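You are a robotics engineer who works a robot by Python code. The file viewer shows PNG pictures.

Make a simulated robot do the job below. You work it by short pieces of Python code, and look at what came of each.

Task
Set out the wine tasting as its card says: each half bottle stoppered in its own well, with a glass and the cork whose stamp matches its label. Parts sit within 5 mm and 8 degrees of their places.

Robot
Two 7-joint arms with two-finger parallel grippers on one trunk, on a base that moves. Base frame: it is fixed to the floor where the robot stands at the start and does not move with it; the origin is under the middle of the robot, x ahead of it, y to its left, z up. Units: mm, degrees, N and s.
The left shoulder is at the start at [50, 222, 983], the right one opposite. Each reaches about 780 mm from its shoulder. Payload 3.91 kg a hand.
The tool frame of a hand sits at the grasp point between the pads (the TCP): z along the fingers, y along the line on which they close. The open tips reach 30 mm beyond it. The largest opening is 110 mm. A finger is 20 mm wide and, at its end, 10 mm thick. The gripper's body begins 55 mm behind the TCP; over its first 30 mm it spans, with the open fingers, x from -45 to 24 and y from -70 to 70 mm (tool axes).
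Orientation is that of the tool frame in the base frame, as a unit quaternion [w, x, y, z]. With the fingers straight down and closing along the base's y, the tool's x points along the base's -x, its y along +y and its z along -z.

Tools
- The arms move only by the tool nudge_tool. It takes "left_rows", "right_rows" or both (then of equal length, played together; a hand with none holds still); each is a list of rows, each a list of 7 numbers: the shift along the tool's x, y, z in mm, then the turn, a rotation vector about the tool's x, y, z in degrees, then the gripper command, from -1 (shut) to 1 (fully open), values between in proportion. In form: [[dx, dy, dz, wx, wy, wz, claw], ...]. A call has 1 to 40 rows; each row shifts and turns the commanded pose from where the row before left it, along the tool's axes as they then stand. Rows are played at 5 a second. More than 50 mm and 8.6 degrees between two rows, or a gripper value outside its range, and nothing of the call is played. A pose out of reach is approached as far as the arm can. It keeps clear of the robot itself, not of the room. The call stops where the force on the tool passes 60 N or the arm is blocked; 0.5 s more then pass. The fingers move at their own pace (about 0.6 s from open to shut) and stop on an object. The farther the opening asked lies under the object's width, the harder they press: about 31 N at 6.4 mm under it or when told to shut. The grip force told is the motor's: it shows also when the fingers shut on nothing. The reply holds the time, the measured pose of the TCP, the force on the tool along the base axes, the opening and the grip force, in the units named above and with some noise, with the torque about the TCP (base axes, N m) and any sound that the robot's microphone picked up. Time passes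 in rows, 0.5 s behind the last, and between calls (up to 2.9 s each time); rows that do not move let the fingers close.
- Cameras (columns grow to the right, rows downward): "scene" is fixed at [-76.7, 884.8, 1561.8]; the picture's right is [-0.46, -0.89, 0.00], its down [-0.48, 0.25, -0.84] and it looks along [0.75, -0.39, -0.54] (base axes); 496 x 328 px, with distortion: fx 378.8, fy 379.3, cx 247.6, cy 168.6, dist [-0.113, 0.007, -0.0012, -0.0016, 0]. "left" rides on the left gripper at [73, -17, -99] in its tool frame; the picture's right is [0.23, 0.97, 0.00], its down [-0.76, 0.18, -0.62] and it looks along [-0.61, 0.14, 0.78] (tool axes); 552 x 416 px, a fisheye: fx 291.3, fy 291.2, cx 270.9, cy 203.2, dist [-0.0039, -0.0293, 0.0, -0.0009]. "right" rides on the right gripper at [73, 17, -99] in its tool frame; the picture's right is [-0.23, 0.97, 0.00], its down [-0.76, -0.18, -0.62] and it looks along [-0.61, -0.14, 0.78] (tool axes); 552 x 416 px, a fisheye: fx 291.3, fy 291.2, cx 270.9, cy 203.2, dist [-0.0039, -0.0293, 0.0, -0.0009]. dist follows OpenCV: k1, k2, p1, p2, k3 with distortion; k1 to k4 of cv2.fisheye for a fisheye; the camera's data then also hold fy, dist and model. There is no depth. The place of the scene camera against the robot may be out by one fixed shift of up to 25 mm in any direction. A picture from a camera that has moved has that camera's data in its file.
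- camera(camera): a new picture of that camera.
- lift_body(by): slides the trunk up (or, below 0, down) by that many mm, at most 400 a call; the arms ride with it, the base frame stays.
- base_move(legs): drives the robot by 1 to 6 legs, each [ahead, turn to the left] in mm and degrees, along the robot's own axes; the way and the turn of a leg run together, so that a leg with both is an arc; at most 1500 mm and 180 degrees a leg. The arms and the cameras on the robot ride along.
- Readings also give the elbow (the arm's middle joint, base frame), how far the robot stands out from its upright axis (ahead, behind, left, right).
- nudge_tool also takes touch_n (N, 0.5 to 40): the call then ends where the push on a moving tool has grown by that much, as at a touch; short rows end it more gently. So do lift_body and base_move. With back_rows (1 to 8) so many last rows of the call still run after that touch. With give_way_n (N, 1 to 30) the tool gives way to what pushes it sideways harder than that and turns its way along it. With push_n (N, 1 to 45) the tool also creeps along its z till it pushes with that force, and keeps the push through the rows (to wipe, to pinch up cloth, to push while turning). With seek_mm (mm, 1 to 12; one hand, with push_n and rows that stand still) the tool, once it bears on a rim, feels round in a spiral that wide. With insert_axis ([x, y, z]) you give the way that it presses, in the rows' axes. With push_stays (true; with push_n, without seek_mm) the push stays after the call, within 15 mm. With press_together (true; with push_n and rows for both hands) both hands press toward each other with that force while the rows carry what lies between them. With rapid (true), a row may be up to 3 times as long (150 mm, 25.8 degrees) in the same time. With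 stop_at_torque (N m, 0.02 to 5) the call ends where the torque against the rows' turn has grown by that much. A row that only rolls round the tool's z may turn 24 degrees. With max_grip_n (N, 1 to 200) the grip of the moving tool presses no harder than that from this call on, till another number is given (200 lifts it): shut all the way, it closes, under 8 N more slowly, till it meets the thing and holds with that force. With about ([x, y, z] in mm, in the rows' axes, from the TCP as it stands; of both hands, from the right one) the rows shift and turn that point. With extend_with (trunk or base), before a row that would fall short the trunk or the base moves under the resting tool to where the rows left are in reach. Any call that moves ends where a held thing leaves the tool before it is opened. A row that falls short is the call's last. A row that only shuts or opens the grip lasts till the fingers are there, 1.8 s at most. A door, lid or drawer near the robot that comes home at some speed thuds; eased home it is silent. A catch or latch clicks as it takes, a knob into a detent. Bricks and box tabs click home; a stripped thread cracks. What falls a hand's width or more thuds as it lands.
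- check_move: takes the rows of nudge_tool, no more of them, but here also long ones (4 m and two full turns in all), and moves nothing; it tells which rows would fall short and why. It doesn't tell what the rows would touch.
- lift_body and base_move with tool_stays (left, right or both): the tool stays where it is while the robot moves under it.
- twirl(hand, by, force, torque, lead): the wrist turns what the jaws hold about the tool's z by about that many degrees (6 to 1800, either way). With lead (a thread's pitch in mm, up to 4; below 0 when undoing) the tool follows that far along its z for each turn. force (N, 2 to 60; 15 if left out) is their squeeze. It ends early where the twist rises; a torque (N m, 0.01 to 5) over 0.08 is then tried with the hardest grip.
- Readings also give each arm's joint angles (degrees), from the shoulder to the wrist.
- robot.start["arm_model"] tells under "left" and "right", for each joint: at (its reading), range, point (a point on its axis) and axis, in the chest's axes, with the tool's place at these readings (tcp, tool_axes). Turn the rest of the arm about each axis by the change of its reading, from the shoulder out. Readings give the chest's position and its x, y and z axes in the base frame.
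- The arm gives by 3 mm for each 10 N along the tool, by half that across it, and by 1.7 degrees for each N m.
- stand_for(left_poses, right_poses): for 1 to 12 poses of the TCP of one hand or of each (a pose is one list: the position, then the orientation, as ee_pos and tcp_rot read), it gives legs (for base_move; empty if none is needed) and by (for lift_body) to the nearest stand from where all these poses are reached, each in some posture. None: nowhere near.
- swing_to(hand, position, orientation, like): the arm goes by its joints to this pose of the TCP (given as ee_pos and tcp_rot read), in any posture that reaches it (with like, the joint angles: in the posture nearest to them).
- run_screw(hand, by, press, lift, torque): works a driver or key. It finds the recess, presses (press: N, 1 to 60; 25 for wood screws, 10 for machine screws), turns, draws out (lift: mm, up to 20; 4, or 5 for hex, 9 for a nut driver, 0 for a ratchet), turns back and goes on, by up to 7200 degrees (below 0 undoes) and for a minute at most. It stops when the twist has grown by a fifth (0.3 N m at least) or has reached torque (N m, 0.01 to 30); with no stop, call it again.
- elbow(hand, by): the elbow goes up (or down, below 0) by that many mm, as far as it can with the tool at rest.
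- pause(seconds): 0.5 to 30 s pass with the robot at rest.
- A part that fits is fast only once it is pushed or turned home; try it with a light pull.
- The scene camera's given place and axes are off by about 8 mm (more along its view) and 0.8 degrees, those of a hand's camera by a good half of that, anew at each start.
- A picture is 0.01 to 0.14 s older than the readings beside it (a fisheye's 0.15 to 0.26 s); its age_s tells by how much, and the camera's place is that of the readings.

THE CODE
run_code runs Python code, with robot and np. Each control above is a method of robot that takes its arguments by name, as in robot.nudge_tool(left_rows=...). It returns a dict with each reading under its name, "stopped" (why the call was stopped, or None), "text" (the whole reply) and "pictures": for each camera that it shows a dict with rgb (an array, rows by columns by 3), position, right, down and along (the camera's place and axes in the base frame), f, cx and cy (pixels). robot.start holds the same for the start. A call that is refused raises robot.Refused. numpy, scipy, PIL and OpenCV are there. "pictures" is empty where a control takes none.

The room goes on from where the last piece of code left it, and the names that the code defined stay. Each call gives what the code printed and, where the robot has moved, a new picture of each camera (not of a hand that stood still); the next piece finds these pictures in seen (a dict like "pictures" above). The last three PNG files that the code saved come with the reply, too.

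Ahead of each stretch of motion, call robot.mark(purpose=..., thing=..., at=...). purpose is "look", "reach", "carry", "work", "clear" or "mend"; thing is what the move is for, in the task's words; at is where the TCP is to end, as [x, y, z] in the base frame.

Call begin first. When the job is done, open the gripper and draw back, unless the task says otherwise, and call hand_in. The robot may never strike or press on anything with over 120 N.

Request:
begin()

```text
The code runs in /workdir/runs/start0.
time: 0.0
left_ee_pos: [323.9, 241.9, 1156.3]
left_tcp_rot: [0.001, -0.001, 1.0, 0.0]
left_ft_force: [0.3, -1.3, 0.4]
left_wrist_torque: [-0.02, -0.02, 0.0]
left_finger_gap: 109.8
left_grip_force: 0.0
left_joint angles: [-8.1, 145.1, 44.0, 86.1, 147.4, -110.3, 34.4]
left_elbow: [100.2, 380.4, 1227.9]
right_ee_pos: [340.1, -21.7, 1140.7]
right_tcp_rot: [0.0, 0.0, 1.0, 0.0]
right_ft_force: [0.3, 0.1, 0.0]
right_wrist_torque: [0.01, 0.07, -0.02]
right_finger_gap: 110.3
right_grip_force: 0.1
right_joint angles: [135.7, 11.7, -83.1, 72.8, -48.3, 115.2, -106.3]
right_elbow: [255.5, -260.4, 1197.0]
trunk travel left (down, up): [-225.0, 257.0]
robot x, y, heading: [1.5, 2.1, 0.1]
stands out: [385.0, 293.0, 456.0, 328.0]
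chest position: [0.5, -0.2, 982.4]
chest axes: [[1.0, 0.0, 0.0], [0.0, 1.0, 0.0], [0.0, 0.0, 1.0]]
at 0 s; pictures: scene, right, left
```

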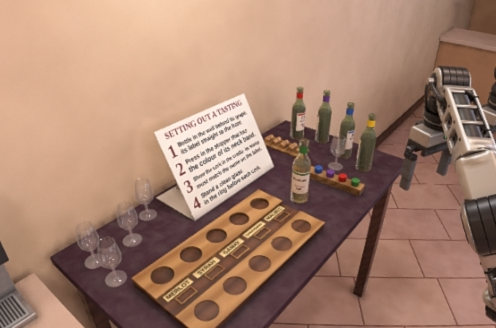

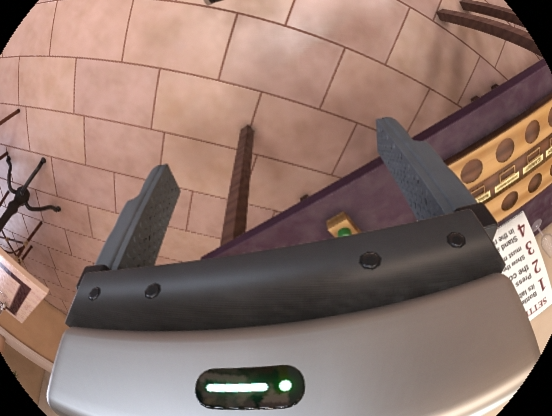

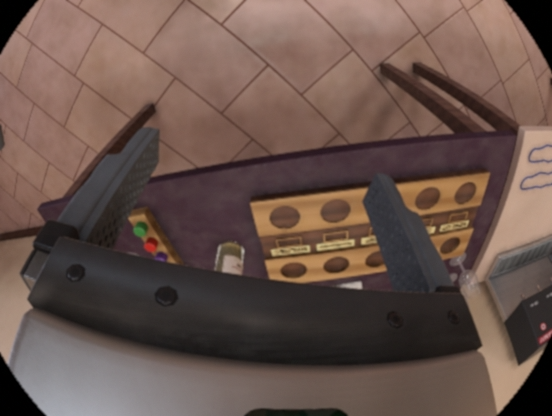

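```python
import numpy as np, cv2, json
from PIL import Image
print(robot.start.keys())
for k,v in robot.start['pictures'].items():
    print(k,{a:(b if a!='rgb' else b.shape) for a,b in v.items()})
print(json.dumps(robot.start['arm_model']))
im=robot.start['pictures']['scene']['rgb']
Image.fromarray(im).resize((496*3,328*3),Image.LANCZOS).save('s.png')
Image.fromarray(im[80:230,140:290]).resize((1050,1050),Image.LANCZOS).save('card.png')
Image.fromarray(im[75:215,260:400]).resize((1120,1120),Image.LANCZOS).save('bott.png')
```

```text
dict_keys(['stopped', 'text', 'time', 'left_ee_pos', 'left_tcp_rot', 'left_ft_force', 'left_wrist_torque', 'left_finger_gap', 'left_grip_force', 'left_joint angles', 'left_elbow', 'right_ee_pos', 'right_tcp_rot', 'right_ft_force', 'right_wrist_torque', 'right_finger_gap', 'right_grip_force', 'right_joint angles', 'right_elbow', 'trunk travel left (down, up)', 'robot x, y, heading', 'stands out', 'chest position', 'chest axes', 'pictures', 'arm_model'])
scene {'position': array([ -76.7,  884.8, 1561.8]), 'right': array([-0.4582, -0.8889,  0.    ]), 'down': array([-0.4762,  0.2455, -0.8444]), 'along': array([ 0.7505, -0.3869, -0.5358]), 'f': 378.8, 'cx': 247.6, 'cy': 168.6, 'fy': 379.3, 'dist': array([-0.113 ,  0.007 , -0.0012, -0.0016,  0.    ]), 'model': 'radial', 'age_s': 0.121, 'rgb': (328, 496, 3)}
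right {'position': array([ 267.1,   -5.9, 1240. ]), 'right': array([2.279e-01, 9.737e-01, 8.000e-04]), 'down': array([ 0.7616, -0.1787,  0.6229]), 'along': array([ 0.6066, -0.1414, -0.7822]), 'f': 291.3, 'cx': 270.9, 'cy': 203.2, 'fy': 291.2, 'dist': array([-0.0039, -0.0293,  0.    , -0.0009]), 'model': 'fisheye', 'age_s': 0.217, 'rgb': (416, 552, 3)}
left {'position': array([ 251.1,  224. , 1255.6]), 'right': array([-2.292e-01,  9.734e-01,  1.000e-04]), 'down': array([0.7605, 0.179 , 0.6242]), 'along': array([ 0.6076,  0.1431, -0.7813]), 'f': 291.3, 'cx': 270.9, 'cy': 203.2, 'fy': 291.2, 'dist': array([-0.0039, -0.0293,  0.    , -0.0009]), 'model': 'fisheye', 'age_s': 0.187, 'rgb': (416, 552, 3)}
{"left": {"at": [-8.08, 145.07, 44.01, 86.07, 147.36, -110.32, 34.41], "range": [[-66.0, 170.0], [-23.0, 147.0], [-147.0, 147.0], [2.0, 144.0], [-164.0, 164.0], [-115.0, 115.0], [-172.0, 172.0]], "point": [[50.0, 157.8, 0.0], [50.0, 222.2, 0.0], [60.3, 273.4, 72.5], [99.6, 381.2, 247.4], [172.2, 344.7, 295.3], [323.8, 241.0, 363.4], [323.8, 241.0, 308.4]], "axis": [[0.0, -1.0, 0.0], [0.9901, 0.0, -0.1405], [-0.1152, -0.5725, -0.8118], [0.6301, 0.5897, -0.5053], [-0.774, 0.5291, -0.3477], [-0.5642, -0.8256, -0.0004], [-0.0006, -0.0001, 1.0]], "slides": [false, false, false, false, false, false, false], "tcp": [323.9, 241.1, 173.4], "tool_axes": [[-1.0, -0.0011, -0.0006], [-0.0011, 1.0, 0.0001], [0.0006, 0.0001, -1.0]]}, "right": {"at": [135.75, 11.7, -83.08, 72.83, -48.28, 115.16, -106.26], "range": [[-66.0, 170.0], [-23.0, 147.0], [-147.0, 147.0], [2.0, 144.0], [-164.0, 164.0], [-115.0, 115.0], [-172.0, 172.0]], "point": [[50.0, -157.8, 0.0], [50.0, -222.2, 0.0], [111.0, -240.3, 62.6], [254.4, -263.1, 213.3], [290.5, -192.7, 264.5], [340.2, -22.5, 347.8], [340.2, -22.5, 292.8]],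 "axis": [[0.0, -1.0, 0.0], [0.7163, 0.0, -0.6978], [0.6833, -0.2028, 0.7014], [-0.7281, -0.118, 0.6752], [0.2535, 0.8689, 0.4252], [-0.9599, 0.2803, -0.0005], [0.0005, -0.0002, -1.0]], "slides": [false, false, false, false, false, false, false], "tcp": [340.3, -22.6, 157.8], "tool_axes": [[-1.0, 0.0004, -0.0005], [0.0004, 1.0, -0.0002], [0.0005, -0.0002, -1.0]]}}
at 0 s; pictures: s.png, card.png, bott.png
```

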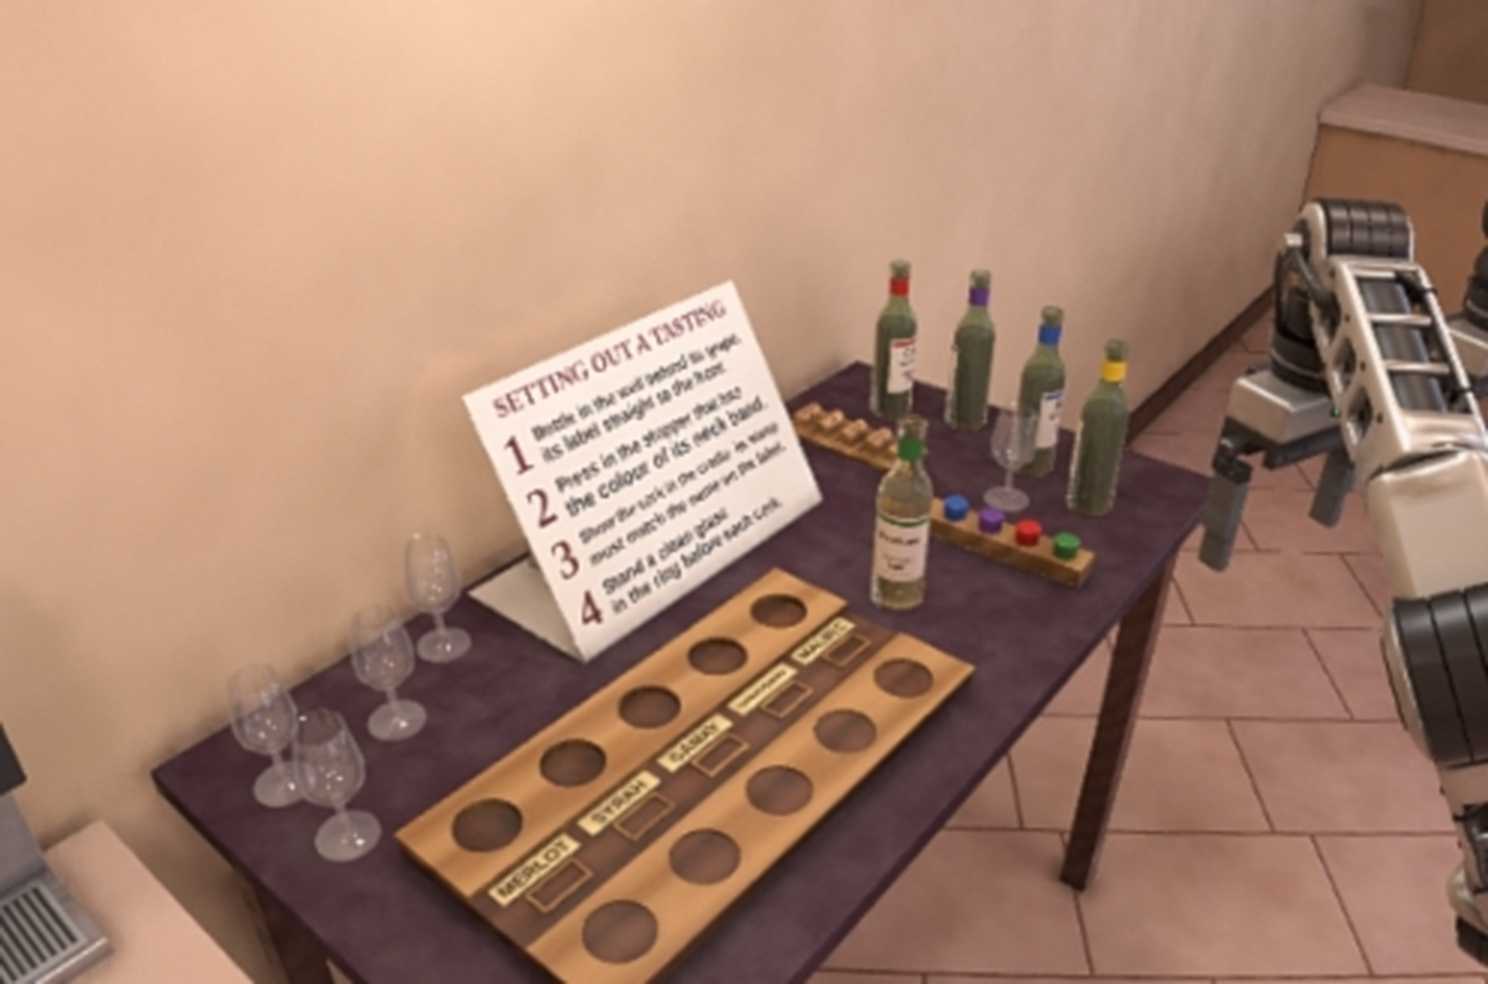

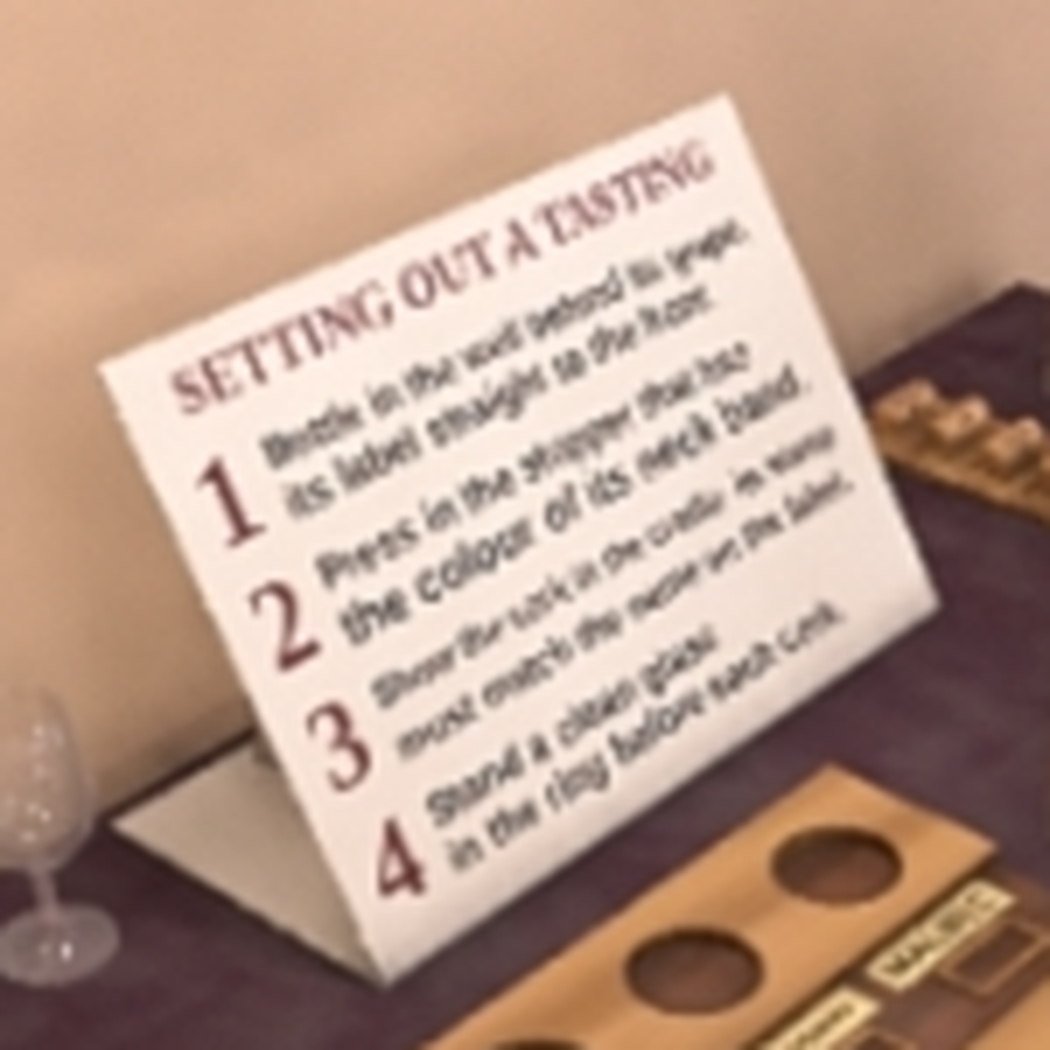

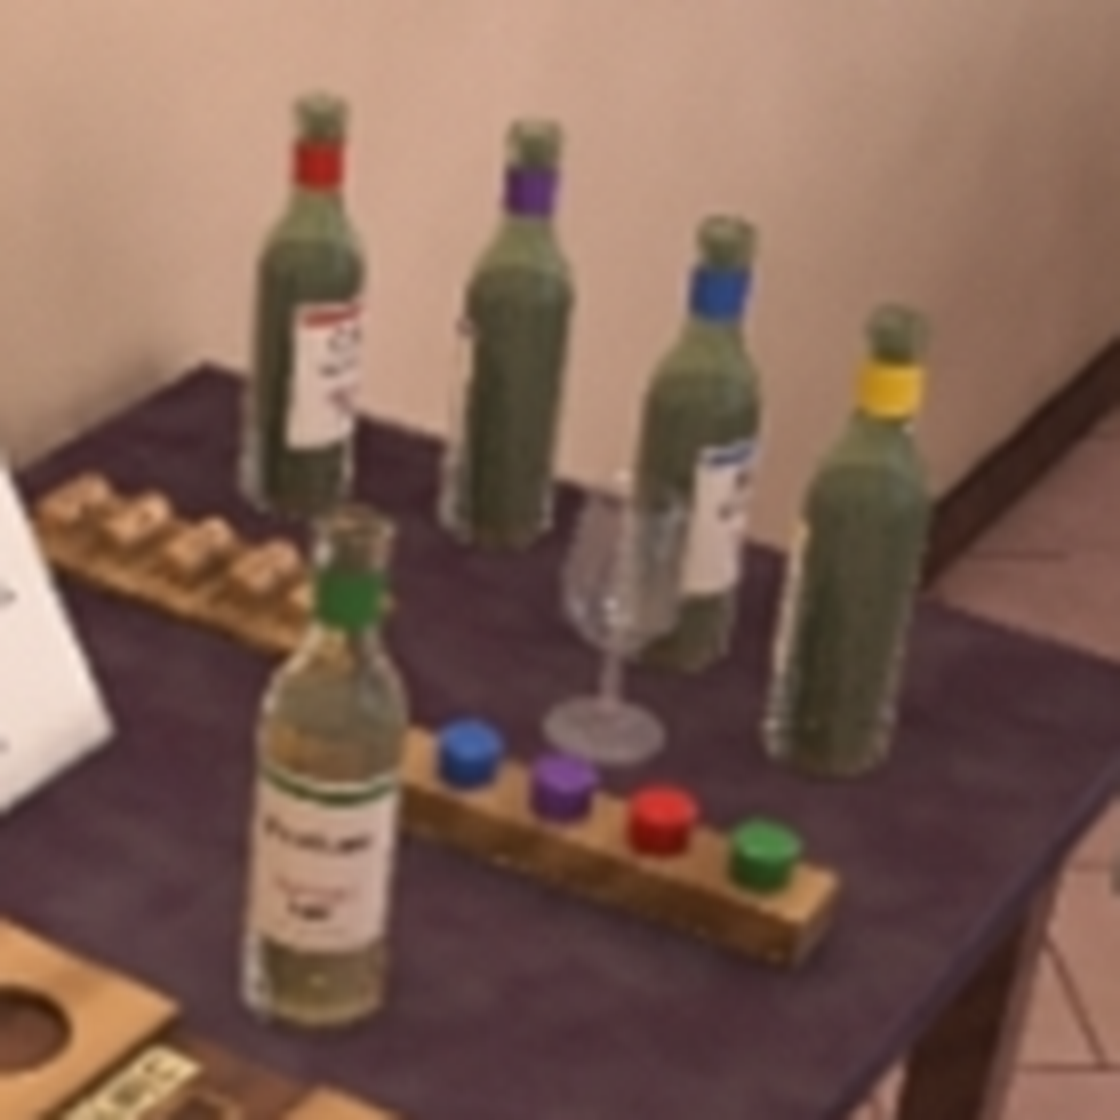

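```python
from scipy.spatial.transform import Rotation as Rot
from scipy.optimize import least_squares
np.set_printoptions(precision=2,suppress=True,linewidth=160)
def Rc(p): return np.stack([p['right'],p['down'],p['along']],1)  # cam->base
def proj(p,X):
    X=np.atleast_2d(np.asarray(X,float)); c=(X-p['position'])@Rc(p); d=p['dist']
    if p['model']=='fisheye':
        r=np.hypot(c[:,0],c[:,1])+1e-12; th=np.arctan2(r,c[:,2])
        td=th*(1+d[0]*th**2+d[1]*th**4+d[2]*th**6+d[3]*th**8)
        return np.stack([p['f']*td*c[:,0]/r+p['cx'],p['fy']*td*c[:,1]/r+p['cy']],1)
    x=c[:,0]/c[:,2];y=c[:,1]/c[:,2];r2=x*x+y*y;k=1+d[0]*r2+d[1]*r2**2+d[4]*r2**3
    xd=x*k+2*d[2]*x*y+d[3]*(r2+2*x*x); yd=y*k+d[2]*(r2+2*y*y)+2*d[3]*x*y
    return np.stack([p['f']*xd+p['cx'],p['fy']*yd+p['cy']],1)
def ray(p,uv):
    uv=np.atleast_2d(np.asarray(uv,float)); d=p['dist']
    xd=(uv[:,0]-p['cx'])/p['f']; yd=(uv[:,1]-p['cy'])/p['fy']
    if p['model']=='fisheye':
        td=np.hypot(xd,yd)+1e-12; th=td.copy()
        for i in range(30): th=td/(1+d[0]*th**2+d[1]*th**4+d[2]*th**6+d[3]*th**8)
        c=np.stack([np.sin(th)*xd/td,np.sin(th)*yd/td,np.cos(th)],1)
    else:
        x=xd.copy();y=yd.copy()
        for i in range(30):
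            r2=x*x+y*y;k=1+d[0]*r2+d[1]*r2**2+d[4]*r2**3
            x,y=(xd-2*d[2]*x*y-d[3]*(r2+2*x*x))/k,(yd-d[2]*(r2+2*y*y)-2*d[3]*x*y)/k
        c=np.stack([x,y,np.ones_like(x)],1); c/=np.linalg.norm(c,axis=1)[:,None]
    return c@Rc(p).T
def onz(p,uv,z):
    r=ray(p,uv); t=(z-p['position'][2])/r[:,2]; return p['position']+r*t[:,None]
def tri(obs):
    A=np.zeros((3,3));b=np.zeros(3)
    for p,uv in obs:
        r=ray(p,uv)[0];M=np.eye(3)-np.outer(r,r);A+=M;b+=M@p['position']
    X=np.linalg.solve(A,b); return X,[np.round(proj(p,X)[0]-uv,1) for p,uv in obs]
def avg(cam,n=8):
    ps=[robot.camera(camera=cam)['pictures'][cam] for i in range(n)]
    p=dict(ps[-1]); p['rgb']=np.clip(np.mean([q['rgb'].astype(float) for q in ps],0)+.5,0,255).astype(np.uint8)
    for k in ['position','right','down','along']: p[k]=np.mean([q[k] for q in ps],0)
    return p
def crop(p,x0,y0,x1,y1,s,fn,step=10,gain=1.0,pts=None):
    im=p['rgb'] if isinstance(p,dict) else p
    c=cv2.resize(im[y0:y1,x0:x1],None,fx=s,fy=s,interpolation=cv2.INTER_CUBIC)
    c=np.clip(c.astype(float)*gain,0,255).astype(np.uint8).copy()
    if step:
        for x in range((x0+step-1)//step*step,x1,step):
            u=int((x-x0+.5)*s); cv2.line(c,(u,0),(u,8),(0,255,255),1); cv2.putText(c,str(x),(u-12,20),0,.4,(0,255,255),1)
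        for y in range((y0+step-1)//step*step,y1,step):
            v=int((y-y0+.5)*s); cv2.line(c,(0,v),(8,v),(0,255,255),1); cv2.putText(c,str(y),(10,v+4),0,.4,(0,255,255),1)
    if pts is not None:
        for q in np.atleast_2d(pts):
            cv2.circle(c,(int((q[0]-x0+.5)*s),int((q[1]-y0+.5)*s)),1,(0,255,0),-1)
    if fn: Image.fromarray(c).save(fn)
    return c
def ortho(p,z,x0,x1,y0,y1,res,fn,gain=1.0,step=50):
    xs=np.arange(x1,x0,-res); ys=np.arange(y1,y0,-res)
    XX,YY=np.meshgrid(xs,ys,indexing='ij'); P=np.stack([XX.ravel(),YY.ravel(),np.full(XX.size,z)],1)
    uv=proj(p,P).reshape(len(xs),len(ys),2).astype(np.float32)
    c=cv2.remap(p['rgb'],uv[...,0],uv[...,1],cv2.INTER_CUBIC)
    c=np.clip(c.astype(float)*gain,0,255).astype(np.uint8).copy()
    if step:
        for x in range(int(np.ceil(x0/step)*step),int(x1),step):
            v=int(round((x1-x)/res)); cv2.line(c,(0,v),(8,v),(0,255,255),1); cv2.putText(c,str(x),(10,v+4),0,.4,(0,255,255),1)
            for y in range(int(np.ceil(y0/step)*step),int(y1),step): cv2.circle(c,(int(round((y1-y)/res)),v),1,(0,255,255),-1)
        for y in range(int(np.ceil(y0/step)*step),int(y1),step):
            u=int(round((y1-y)/res)); cv2.line(c,(u,0),(u,8),(0,255,255),1); cv2.putText(c,str(y),(u-12,20),0,.4,(0,255,255),1)
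    if fn: Image.fromarray(c).save(fn)
    return c
S0=avg('scene',12); L0=avg('left',8); R0=avg('right',8)
crop(S0,120,180,340,328,6,'a.png')
crop(L0,200,140,530,320,4,'b.png',step=20,gain=1.3)
crop(R0,300,70,552,330,4,'c.png',step=20,gain=1.2)
print(robot.camera(camera='scene')['text'])
```

```text
taken
at 0 s; pictures: a.png, b.png, c.png
```

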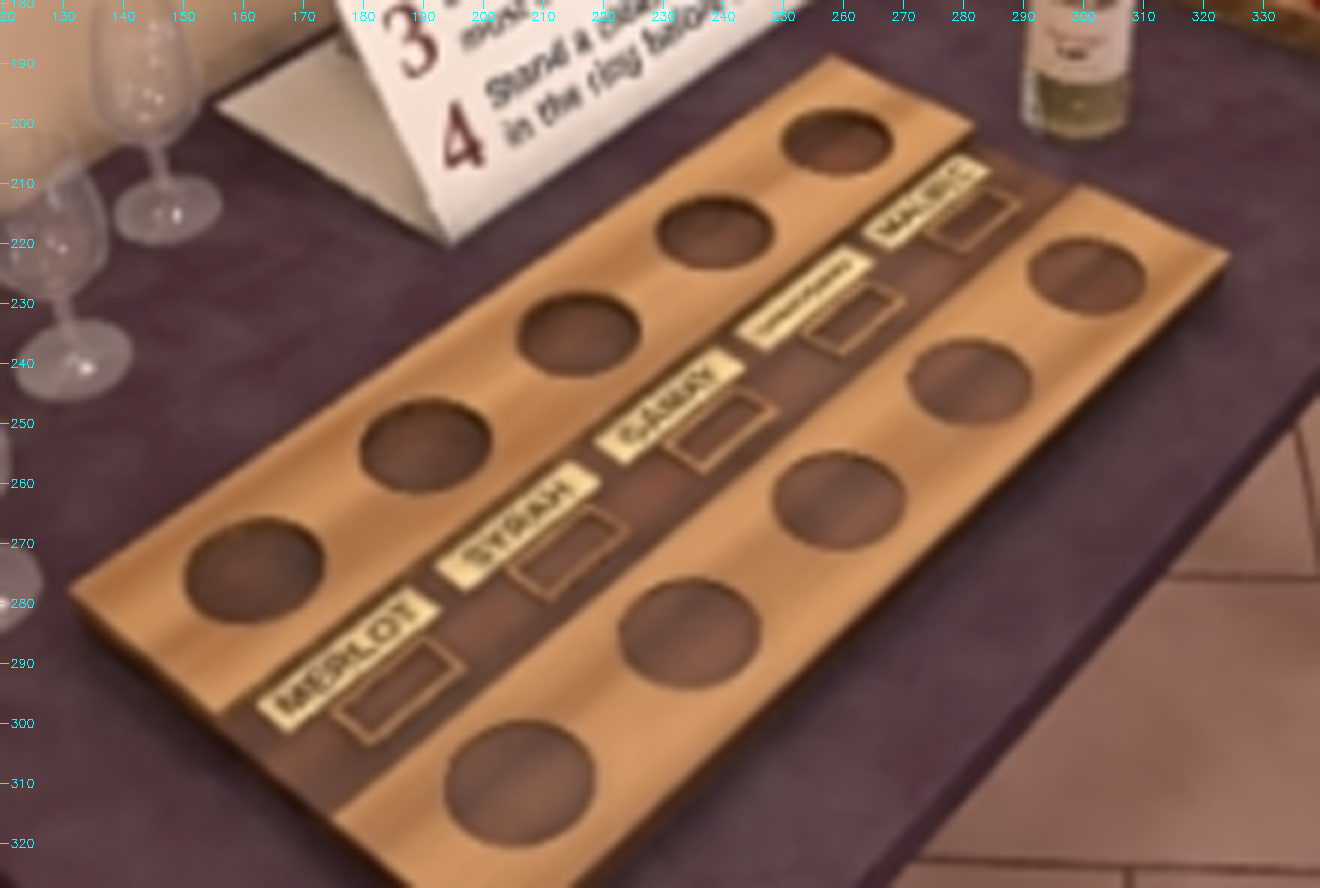

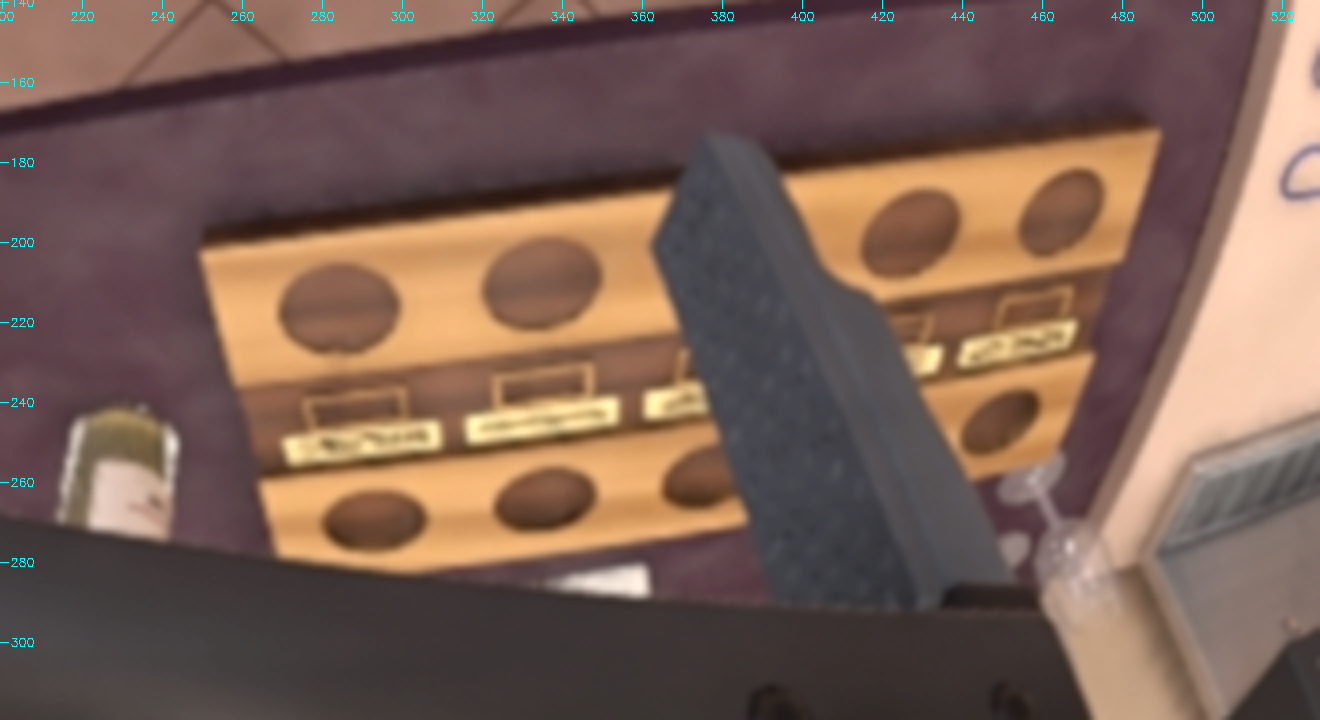

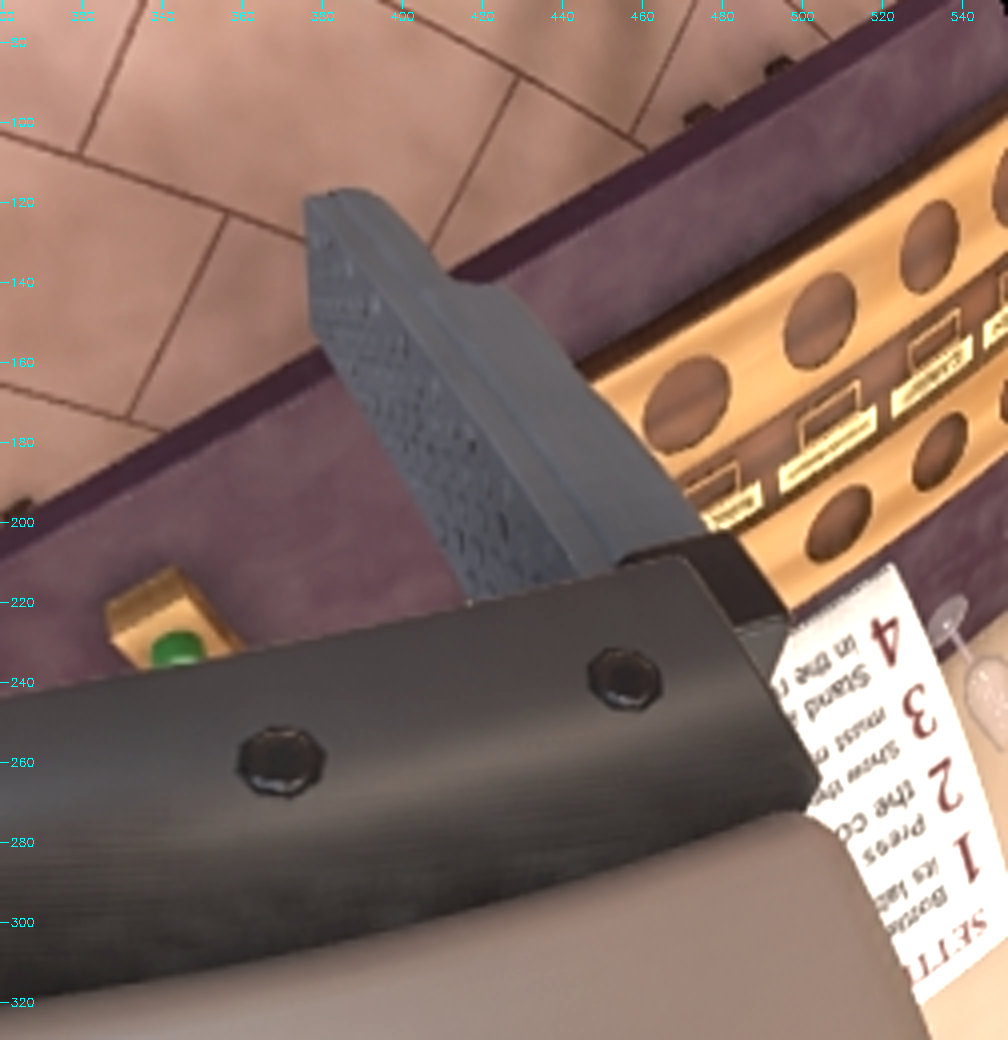

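```python
def cp(x0,y0,s): return lambda u,v: np.array([x0+u/s-.5,y0+v/s-.5])
a=cp(120,180,6);b=cp(200,140,4);c=cp(300,70,4)
sc={'r5':a(1087,276),'r4':a(969,381),'r3':a(839,500),'r2':a(689,633),'r1':a(520,783),'w5':a(837,142),'w4':a(715,232),'w3':a(579,334),'w2':a(426,445),'w1':a(255,570)}
lc={'r5':b(340,308),'r4':b(542,283),'r2':b(911,233),'r1':b(1062,212),'w5':b(374,520),'w4':b(546,499),'w1':b(1000,422)}
rc={'r5':c(687,404),'r4':c(820,320),'r3':c(929,246),'w4':c(839,523),'w3':c(940,450)}
for k in sc:
    o=[(S0,sc[k])]
    if k in lc:o.append((L0,lc[k]))
    if k in rc:o.append((R0,rc[k]))
    if len(o)>1: print(k,*tri(o))
    if k in lc and k in rc: print('   LR',*tri(o[1:]))
```

```text
r5 [620.67 343.18 807.41] [array([0.5, 0.1]), array([ 1.8, -2.2]), array([-0.3,  2.9])]
   LR [611.15 336.92 818.34] [array([ 0.2, -2.7]), array([0.7, 2.5])]
r4 [580.8  437.28 808.82] [array([0.5, 0.6]), array([ 1.1, -2.1]), array([0.3, 3.1])]
   LR [574.78 431.8  815.38] [array([ 0.2, -2.7]), array([0.7, 2.5])]
r3 [538.77 529.92 809.5 ] [array([0.8, 1.5]), array([0.6, 1.9])]
r2 [502.77 623.54 815.14] [array([-0.1, -0.1]), array([-0. , -0.2])]
r1 [462.73 715.66 818.  ] [array([-0.1, -0.1]), array([-0. , -0.2])]
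w5 [778.21 403.86 812.07] [array([-0.4, -1.3]), array([ 0.3, -1.8])]
w4 [731.03 498.79 815.59] [array([ 0.1, -0.2]), array([ 0.8, -2.7]), array([0.3, 2.5])]
   LR [725.04 493.64 821.46] [array([ 0.1, -2.7]), array([0.7, 2.5])]
w3 [688.05 591.74 814.47] [array([0.4, 1.1]), array([0.3, 1.2])]
w1 [612.41 776.61 823.77] [array([-0.3, -0.8]), array([ 0.1, -0.9])]
at 0 s; pictures: none, as the robot has not moved
```

```python
ortho(S0,795,250,1250,-300,1100,1.0,'a.png',gain=1.2,step=100)
crop(S0,250,75,410,215,7,'b.png')
crop(S0,40,165,180,300,7,'c.png')
```

```text
at 0 s; pictures: a.png, b.png, c.png
```

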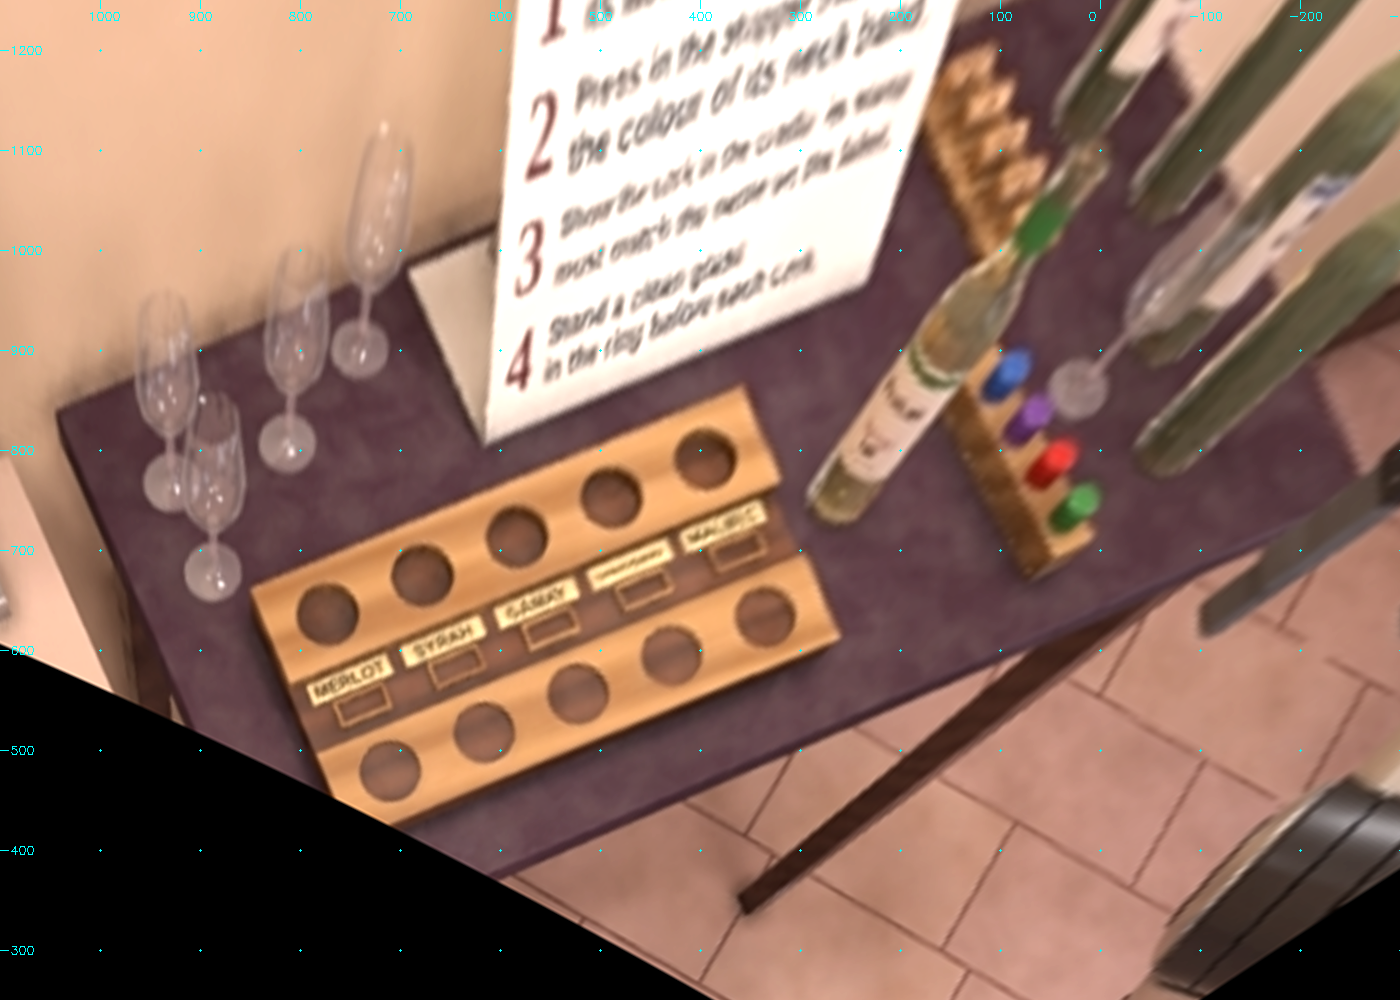

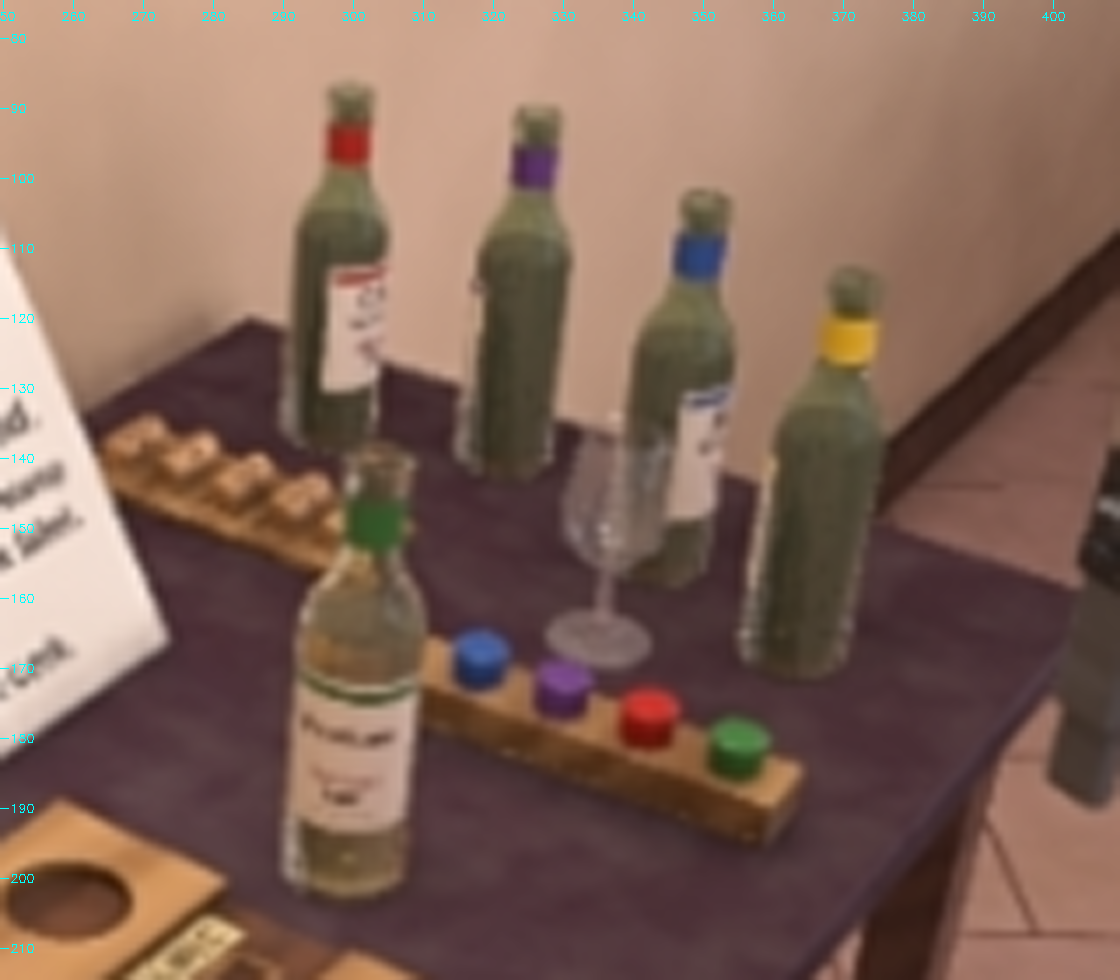

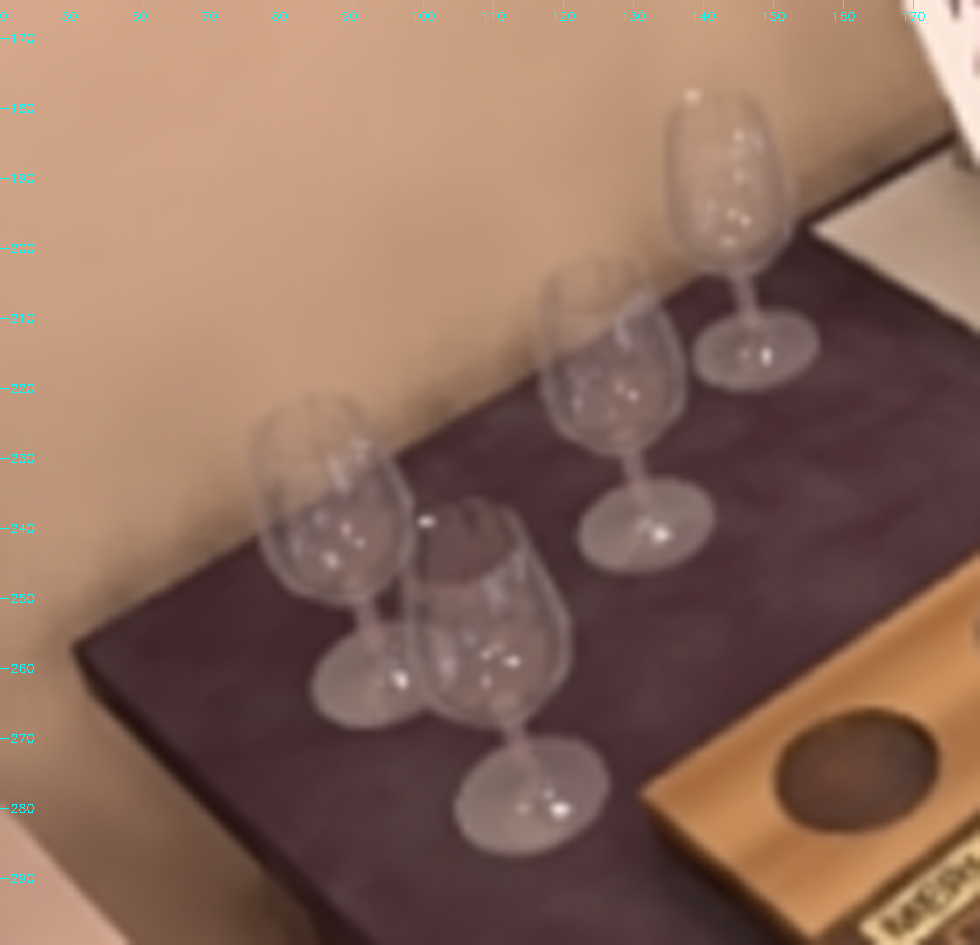

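```python
def q2R(q): return Rot.from_quat([q[1],q[2],q[3],q[0]]).as_matrix()
def R2q(R):
    q=Rot.from_matrix(R).as_quat(); return [float(q[3]),float(q[0]),float(q[1]),float(q[2])]
ST=robot.start
def pose(h,st=None):
    st=st or ST; return np.array(st[h+'_ee_pos'],float),q2R(st[h+'_tcp_rot'])
def torows(p0,R0,poses,claws):
    rows=[];p=p0;R=R0
    if np.isscalar(claws): claws=[claws]*len(poses)
    for (pp,RR),cl in zip(poses,claws):
        d=R.T@(np.asarray(pp,float)-p); w=Rot.from_matrix(R.T@RR).as_rotvec(degrees=True)
        rows.append([float(x) for x in (*d,*w,cl)]); p=np.asarray(pp,float);R=RR
    return rows
def Rz(a): return Rot.from_euler('z',a,degrees=True).as_matrix()
def Ry(a): return Rot.from_euler('y',a,degrees=True).as_matrix()
def Rx(a): return Rot.from_euler('x',a,degrees=True).as_matrix()
RD=np.diag([-1.,1,-1])
p,R=pose('right')
for tgt in [(340,-22,800),(260,-22,800),(220,-22,800),(180,-22,800),(140,-22,800),(200,-22,600),(150,-22,600)]:
    r=robot.check_move(right_rows=torows(p,R,[((340,-22,tgt[2]),RD),(tgt,RD)],1))
    print(tgt,r['text'])
print(r.keys())
print(onz(R0,[[215,3]],0),onz(R0,[[215,3]],250))
crop(R0,170,0,270,40,8,'a.png',gain=1.5)
crop(S0,390,40,496,328,4,'b.png',gain=1.3)
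```

```text
(340, -22, 800) every row is in reach
(260, -22, 800) every row is in reach
(220, -22, 800) every row is in reach
(180, -22, 800) every row is in reach
(140, -22, 800) right hand would fall short: row 2 (row 2: the arm would meet the robot's body; short by 41.0 mm and 0.0 degrees; no clear posture reaches the last pose from here; it does with the base -100.0 mm ahead and 0.0 to the left; it does with the tool turned by [0.0, 30.0, 0.0] degrees about the base axes; with extend_with the robot looks for a place from which the rows are in reach)
(200, -22, 600) right hand would fall short: row 2 (row 2: the arm would meet the robot's body; short by 3.0 mm and 0.0 degrees; the last pose is in reach with the trunk moved by -150.0 mm; with extend_with the robot looks for a place from which the rows are in reach)
(150, -22, 600) right hand would fall short: row 2 (row 2: the arm would meet the robot's body; short by 54.0 mm and 0.0 degrees; no clear posture reaches the last pose from here; it does with the base -100.0 mm ahead and 0.0 to the left; with extend_with the robot looks for a place from which the rows are in reach)
dict_keys(['stopped', 'text', 'right hand would fall short', 'pictures'])
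[[ 180.07 -214.38    0.  ]] [[ 197.61 -172.35  250.  ]]
at 0 s; pictures: scene, a.png, b.png
```

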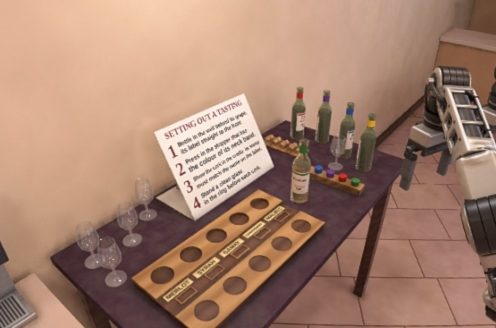

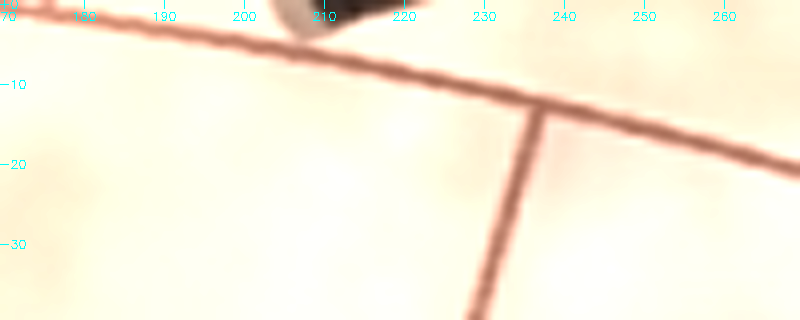

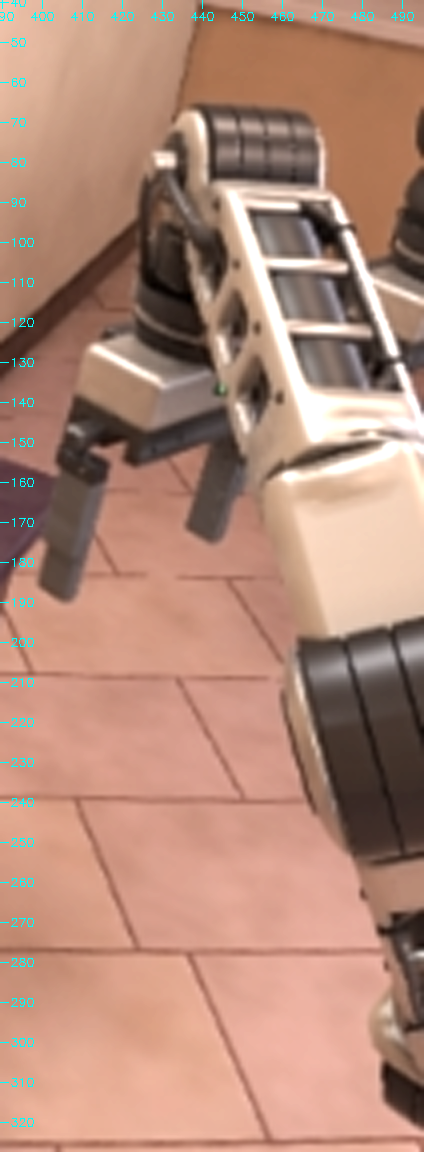

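```python
import re
p,R=pose('right')
for az in [0,-30,-60,-90,-120]:
  for z in [700,550,450,350]:
    d=np.array([np.cos(np.radians(az)),np.sin(np.radians(az)),0])
    Rt=Rz(az)@RD
    ps=[((340,-200,900),RD),(d*380+[0,0,z+50],Rt),(d*330+[0,0,z],Rt),(d*100+[0,0,z],Rt)]
    r=robot.check_move(right_rows=torows(p,R,ps,1))
    print(az,z,re.findall(r'row \d: [^;]*; short by [\d.]+ mm and [\d.]+',r['text']) or r['text'])
```

```text
0 700 ["row 4: the arm would meet the robot's body; short by 104.0 mm and 0.0"]
0 550 ["row 4: the arm would meet the robot's body; short by 120.0 mm and 0.0"]
0 450 ["row 4: the arm would meet the robot's body; short by 202.0 mm and 0.0"]
0 350 ["row 4: the arm would meet the robot's body; short by 222.0 mm and 0.0"]
-30 700 ['row 4: joint 4 at its end (1 is at the shoulder); short by 162.0 mm and 0.0']
-30 550 ["row 4: the arm would meet the robot's body; short by 188.0 mm and 0.0"]
-30 450 ["row 4: the arm would meet the robot's body; short by 228.0 mm and 0.0"]
-30 350 ["row 3: the arm would meet the robot's body; short by 6.0 mm and 0.0"]
-60 700 ['row 2: joint 4 at its end (1 is at the shoulder); short by 119.0 mm and 29.0']
-60 550 ["row 4: the arm would meet the robot's body; short by 181.0 mm and 0.0"]
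-60 450 ["row 4: the arm would meet the robot's body; short by 229.0 mm and 0.0"]
-60 350 ["row 3: the arm would meet the robot's body; short by 7.0 mm and 0.0"]
-90 700 ['row 2: joint 4 at its end (1 is at the shoulder); short by 312.0 mm and 67.0']
-90 550 ['row 2: joint 4 at its end (1 is at the shoulder); short by 381.0 mm and 70.0']
-90 450 ['row 2: joint 4 at its end (1 is at the shoulder); short by 438.0 mm and 71.0']
-90 350 ['row 2: joint 4 at its end (1 is at the shoulder); short by 498.0 mm and 71.0']
-120 700 ['row 2: joint 4 at its end (1 is at the shoulder); short by 475.0 mm and 100.0']
-120 550 ['row 2: joint 4 at its end (1 is at the shoulder); short by 531.0 mm and 102.0']
-120 450 ['row 2: joint 4 at its end (1 is at the shoulder); short by 580.0 mm and 102.0']
-120 350 ['row 2: joint 4 at its end (1 is at the shoulder); short by 638.0 mm and 103.0']
at 0 s; pictures: scene
```

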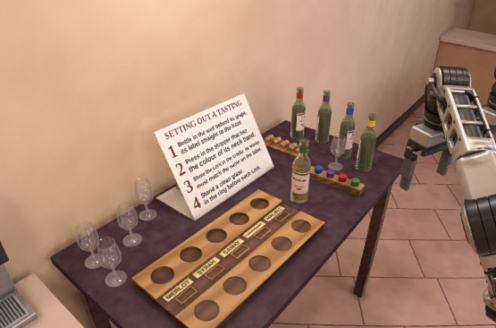

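```python
def short(r):
    m=re.findall(r'row (\d+): ([^;]*); short by ([\d.]+) mm and ([\d.]+)',r['text']); return m
for z in [800,700,600,560]:
  out=[]
  for y in [0,-60,-120,-160,-200,-230,-260]:
    Rt=RD
    ps=[((380,y,900),RD),((380,y,z),Rt),((-50,y,z),Rt)]
    m=short(robot.check_move(right_rows=torows(p,R,ps,-1)))
    out.append((y,[(a,b[:22],float(c)-50) for a,b,c,d in m]))
  print(z); [print('  ',o) for o in out]
for z in [600,560]:
  for x in [150,100,50,0,-50]:
    ps=[((380,-100,900),RD),((380,-100,z),RD),((300,-350,z),RD),((x,-350,z),RD),((x,0,z),RD)]
    m=short(robot.check_move(right_rows=torows(p,R,ps,-1)))
    print(z,x,m)
```

```text
800
   (0, [('3', 'the arm would meet the', 182.0)])
   (-60, [('3', 'joint 4 at its end (1 ', 196.0)])
   (-120, [('3', 'joint 4 at its end (1 ', 243.0)])
   (-160, [('3', 'joint 4 at its end (1 ', 260.0)])
   (-200, [('3', 'joint 4 at its end (1 ', 268.0)])
   (-230, [('3', 'joint 4 at its end (1 ', 269.0)])
   (-260, [('3', 'joint 4 at its end (1 ', 266.0)])
700
   (0, [('3', 'the arm would meet the', 202.0)])
   (-60, [('3', 'the arm would meet the', 202.0)])
   (-120, [('3', 'joint 4 at its end (1 ', 222.0)])
   (-160, [('3', 'joint 4 at its end (1 ', 240.0)])
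   (-200, [('3', 'joint 4 at its end (1 ', 250.0)])
   (-230, [('3', 'joint 4 at its end (1 ', 250.0)])
   (-260, [('3', 'joint 4 at its end (1 ', 247.0)])
600
   (0, [('3', 'the arm would meet the', 204.0)])
   (-60, [('3', 'the arm would meet the', 204.0)])
   (-120, [('3', 'the arm would meet the', 202.0)])
   (-160, [('3', 'the arm would meet the', 202.0)])
   (-200, [('3', 'the arm would meet the', 167.0)])
   (-230, [('3', 'the arm would meet the', 167.0)])
   (-260, [('3', 'joint 4 at its end (1 ', 149.0)])
560
   (0, [('3', 'the arm would meet the', 221.0)])
   (-60, [('3', 'the arm would meet the', 221.0)])
   (-120, [('3', 'the arm would meet the', 222.0)])
   (-160, [('3', 'the arm would meet the', 222.0)])
   (-200, [('3', 'the arm would meet the', 221.0)])
   (-230, [('3', 'the arm would meet the', 221.0)])
   (-260, [('3', 'joint 5 at its end (1 ', 112.0)])
600 150 [('5', "the arm would meet the robot's body", '259.0', '0.0')]
600 100 [('5', 'joint 4 at its end (1 is at the shoulder)', '314.0', '0.0')]
600 50 [('5', 'joint 3, 4, 5 at its end (1 is at the shoulder)', '337.0', '0.0')]
600 0 [('4', 'joint 3, 5 at its end (1 is at the shoulder)', '29.0', '0.0')]
600 -50 [('4', 'joint 3, 5 at its end (1 is at the shoulder)', '79.0', '0.0')]
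560 150 [('5', "the arm would meet the robot's body", '261.0', '0.0')]
560 100 [('5', 'joint 5 at its end (1 is at the shoulder)', '261.0', '0.0')]
560 50 [('4', 'joint 3, 5 at its end (1 is at the shoulder)', '24.0', '0.0')]
560 0 [('4', 'joint 3, 5 at its end (1 is at the shoulder)', '74.0', '0.0')]
560 -50 [('4', 'joint 3, 5 at its end (1 is at the shoulder)', '124.0', '0.0')]
at 0 s; pictures: scene
```

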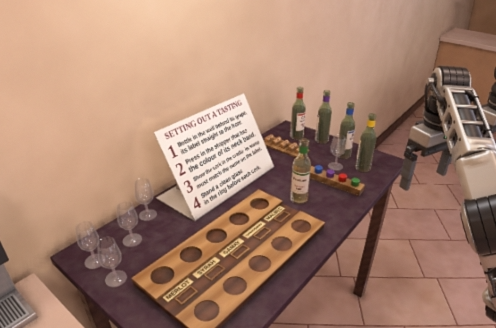

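```python
crop(L0,20,80,260,300,5,'a.png',step=20,gain=1.5)
crop(R0,180,100,400,270,6,'b.png',step=20,gain=1.2)
crop(S0,330,120,470,328,5,'c.png',gain=1.3)
```

```text
at 0 s; pictures: a.png, b.png, c.png
```

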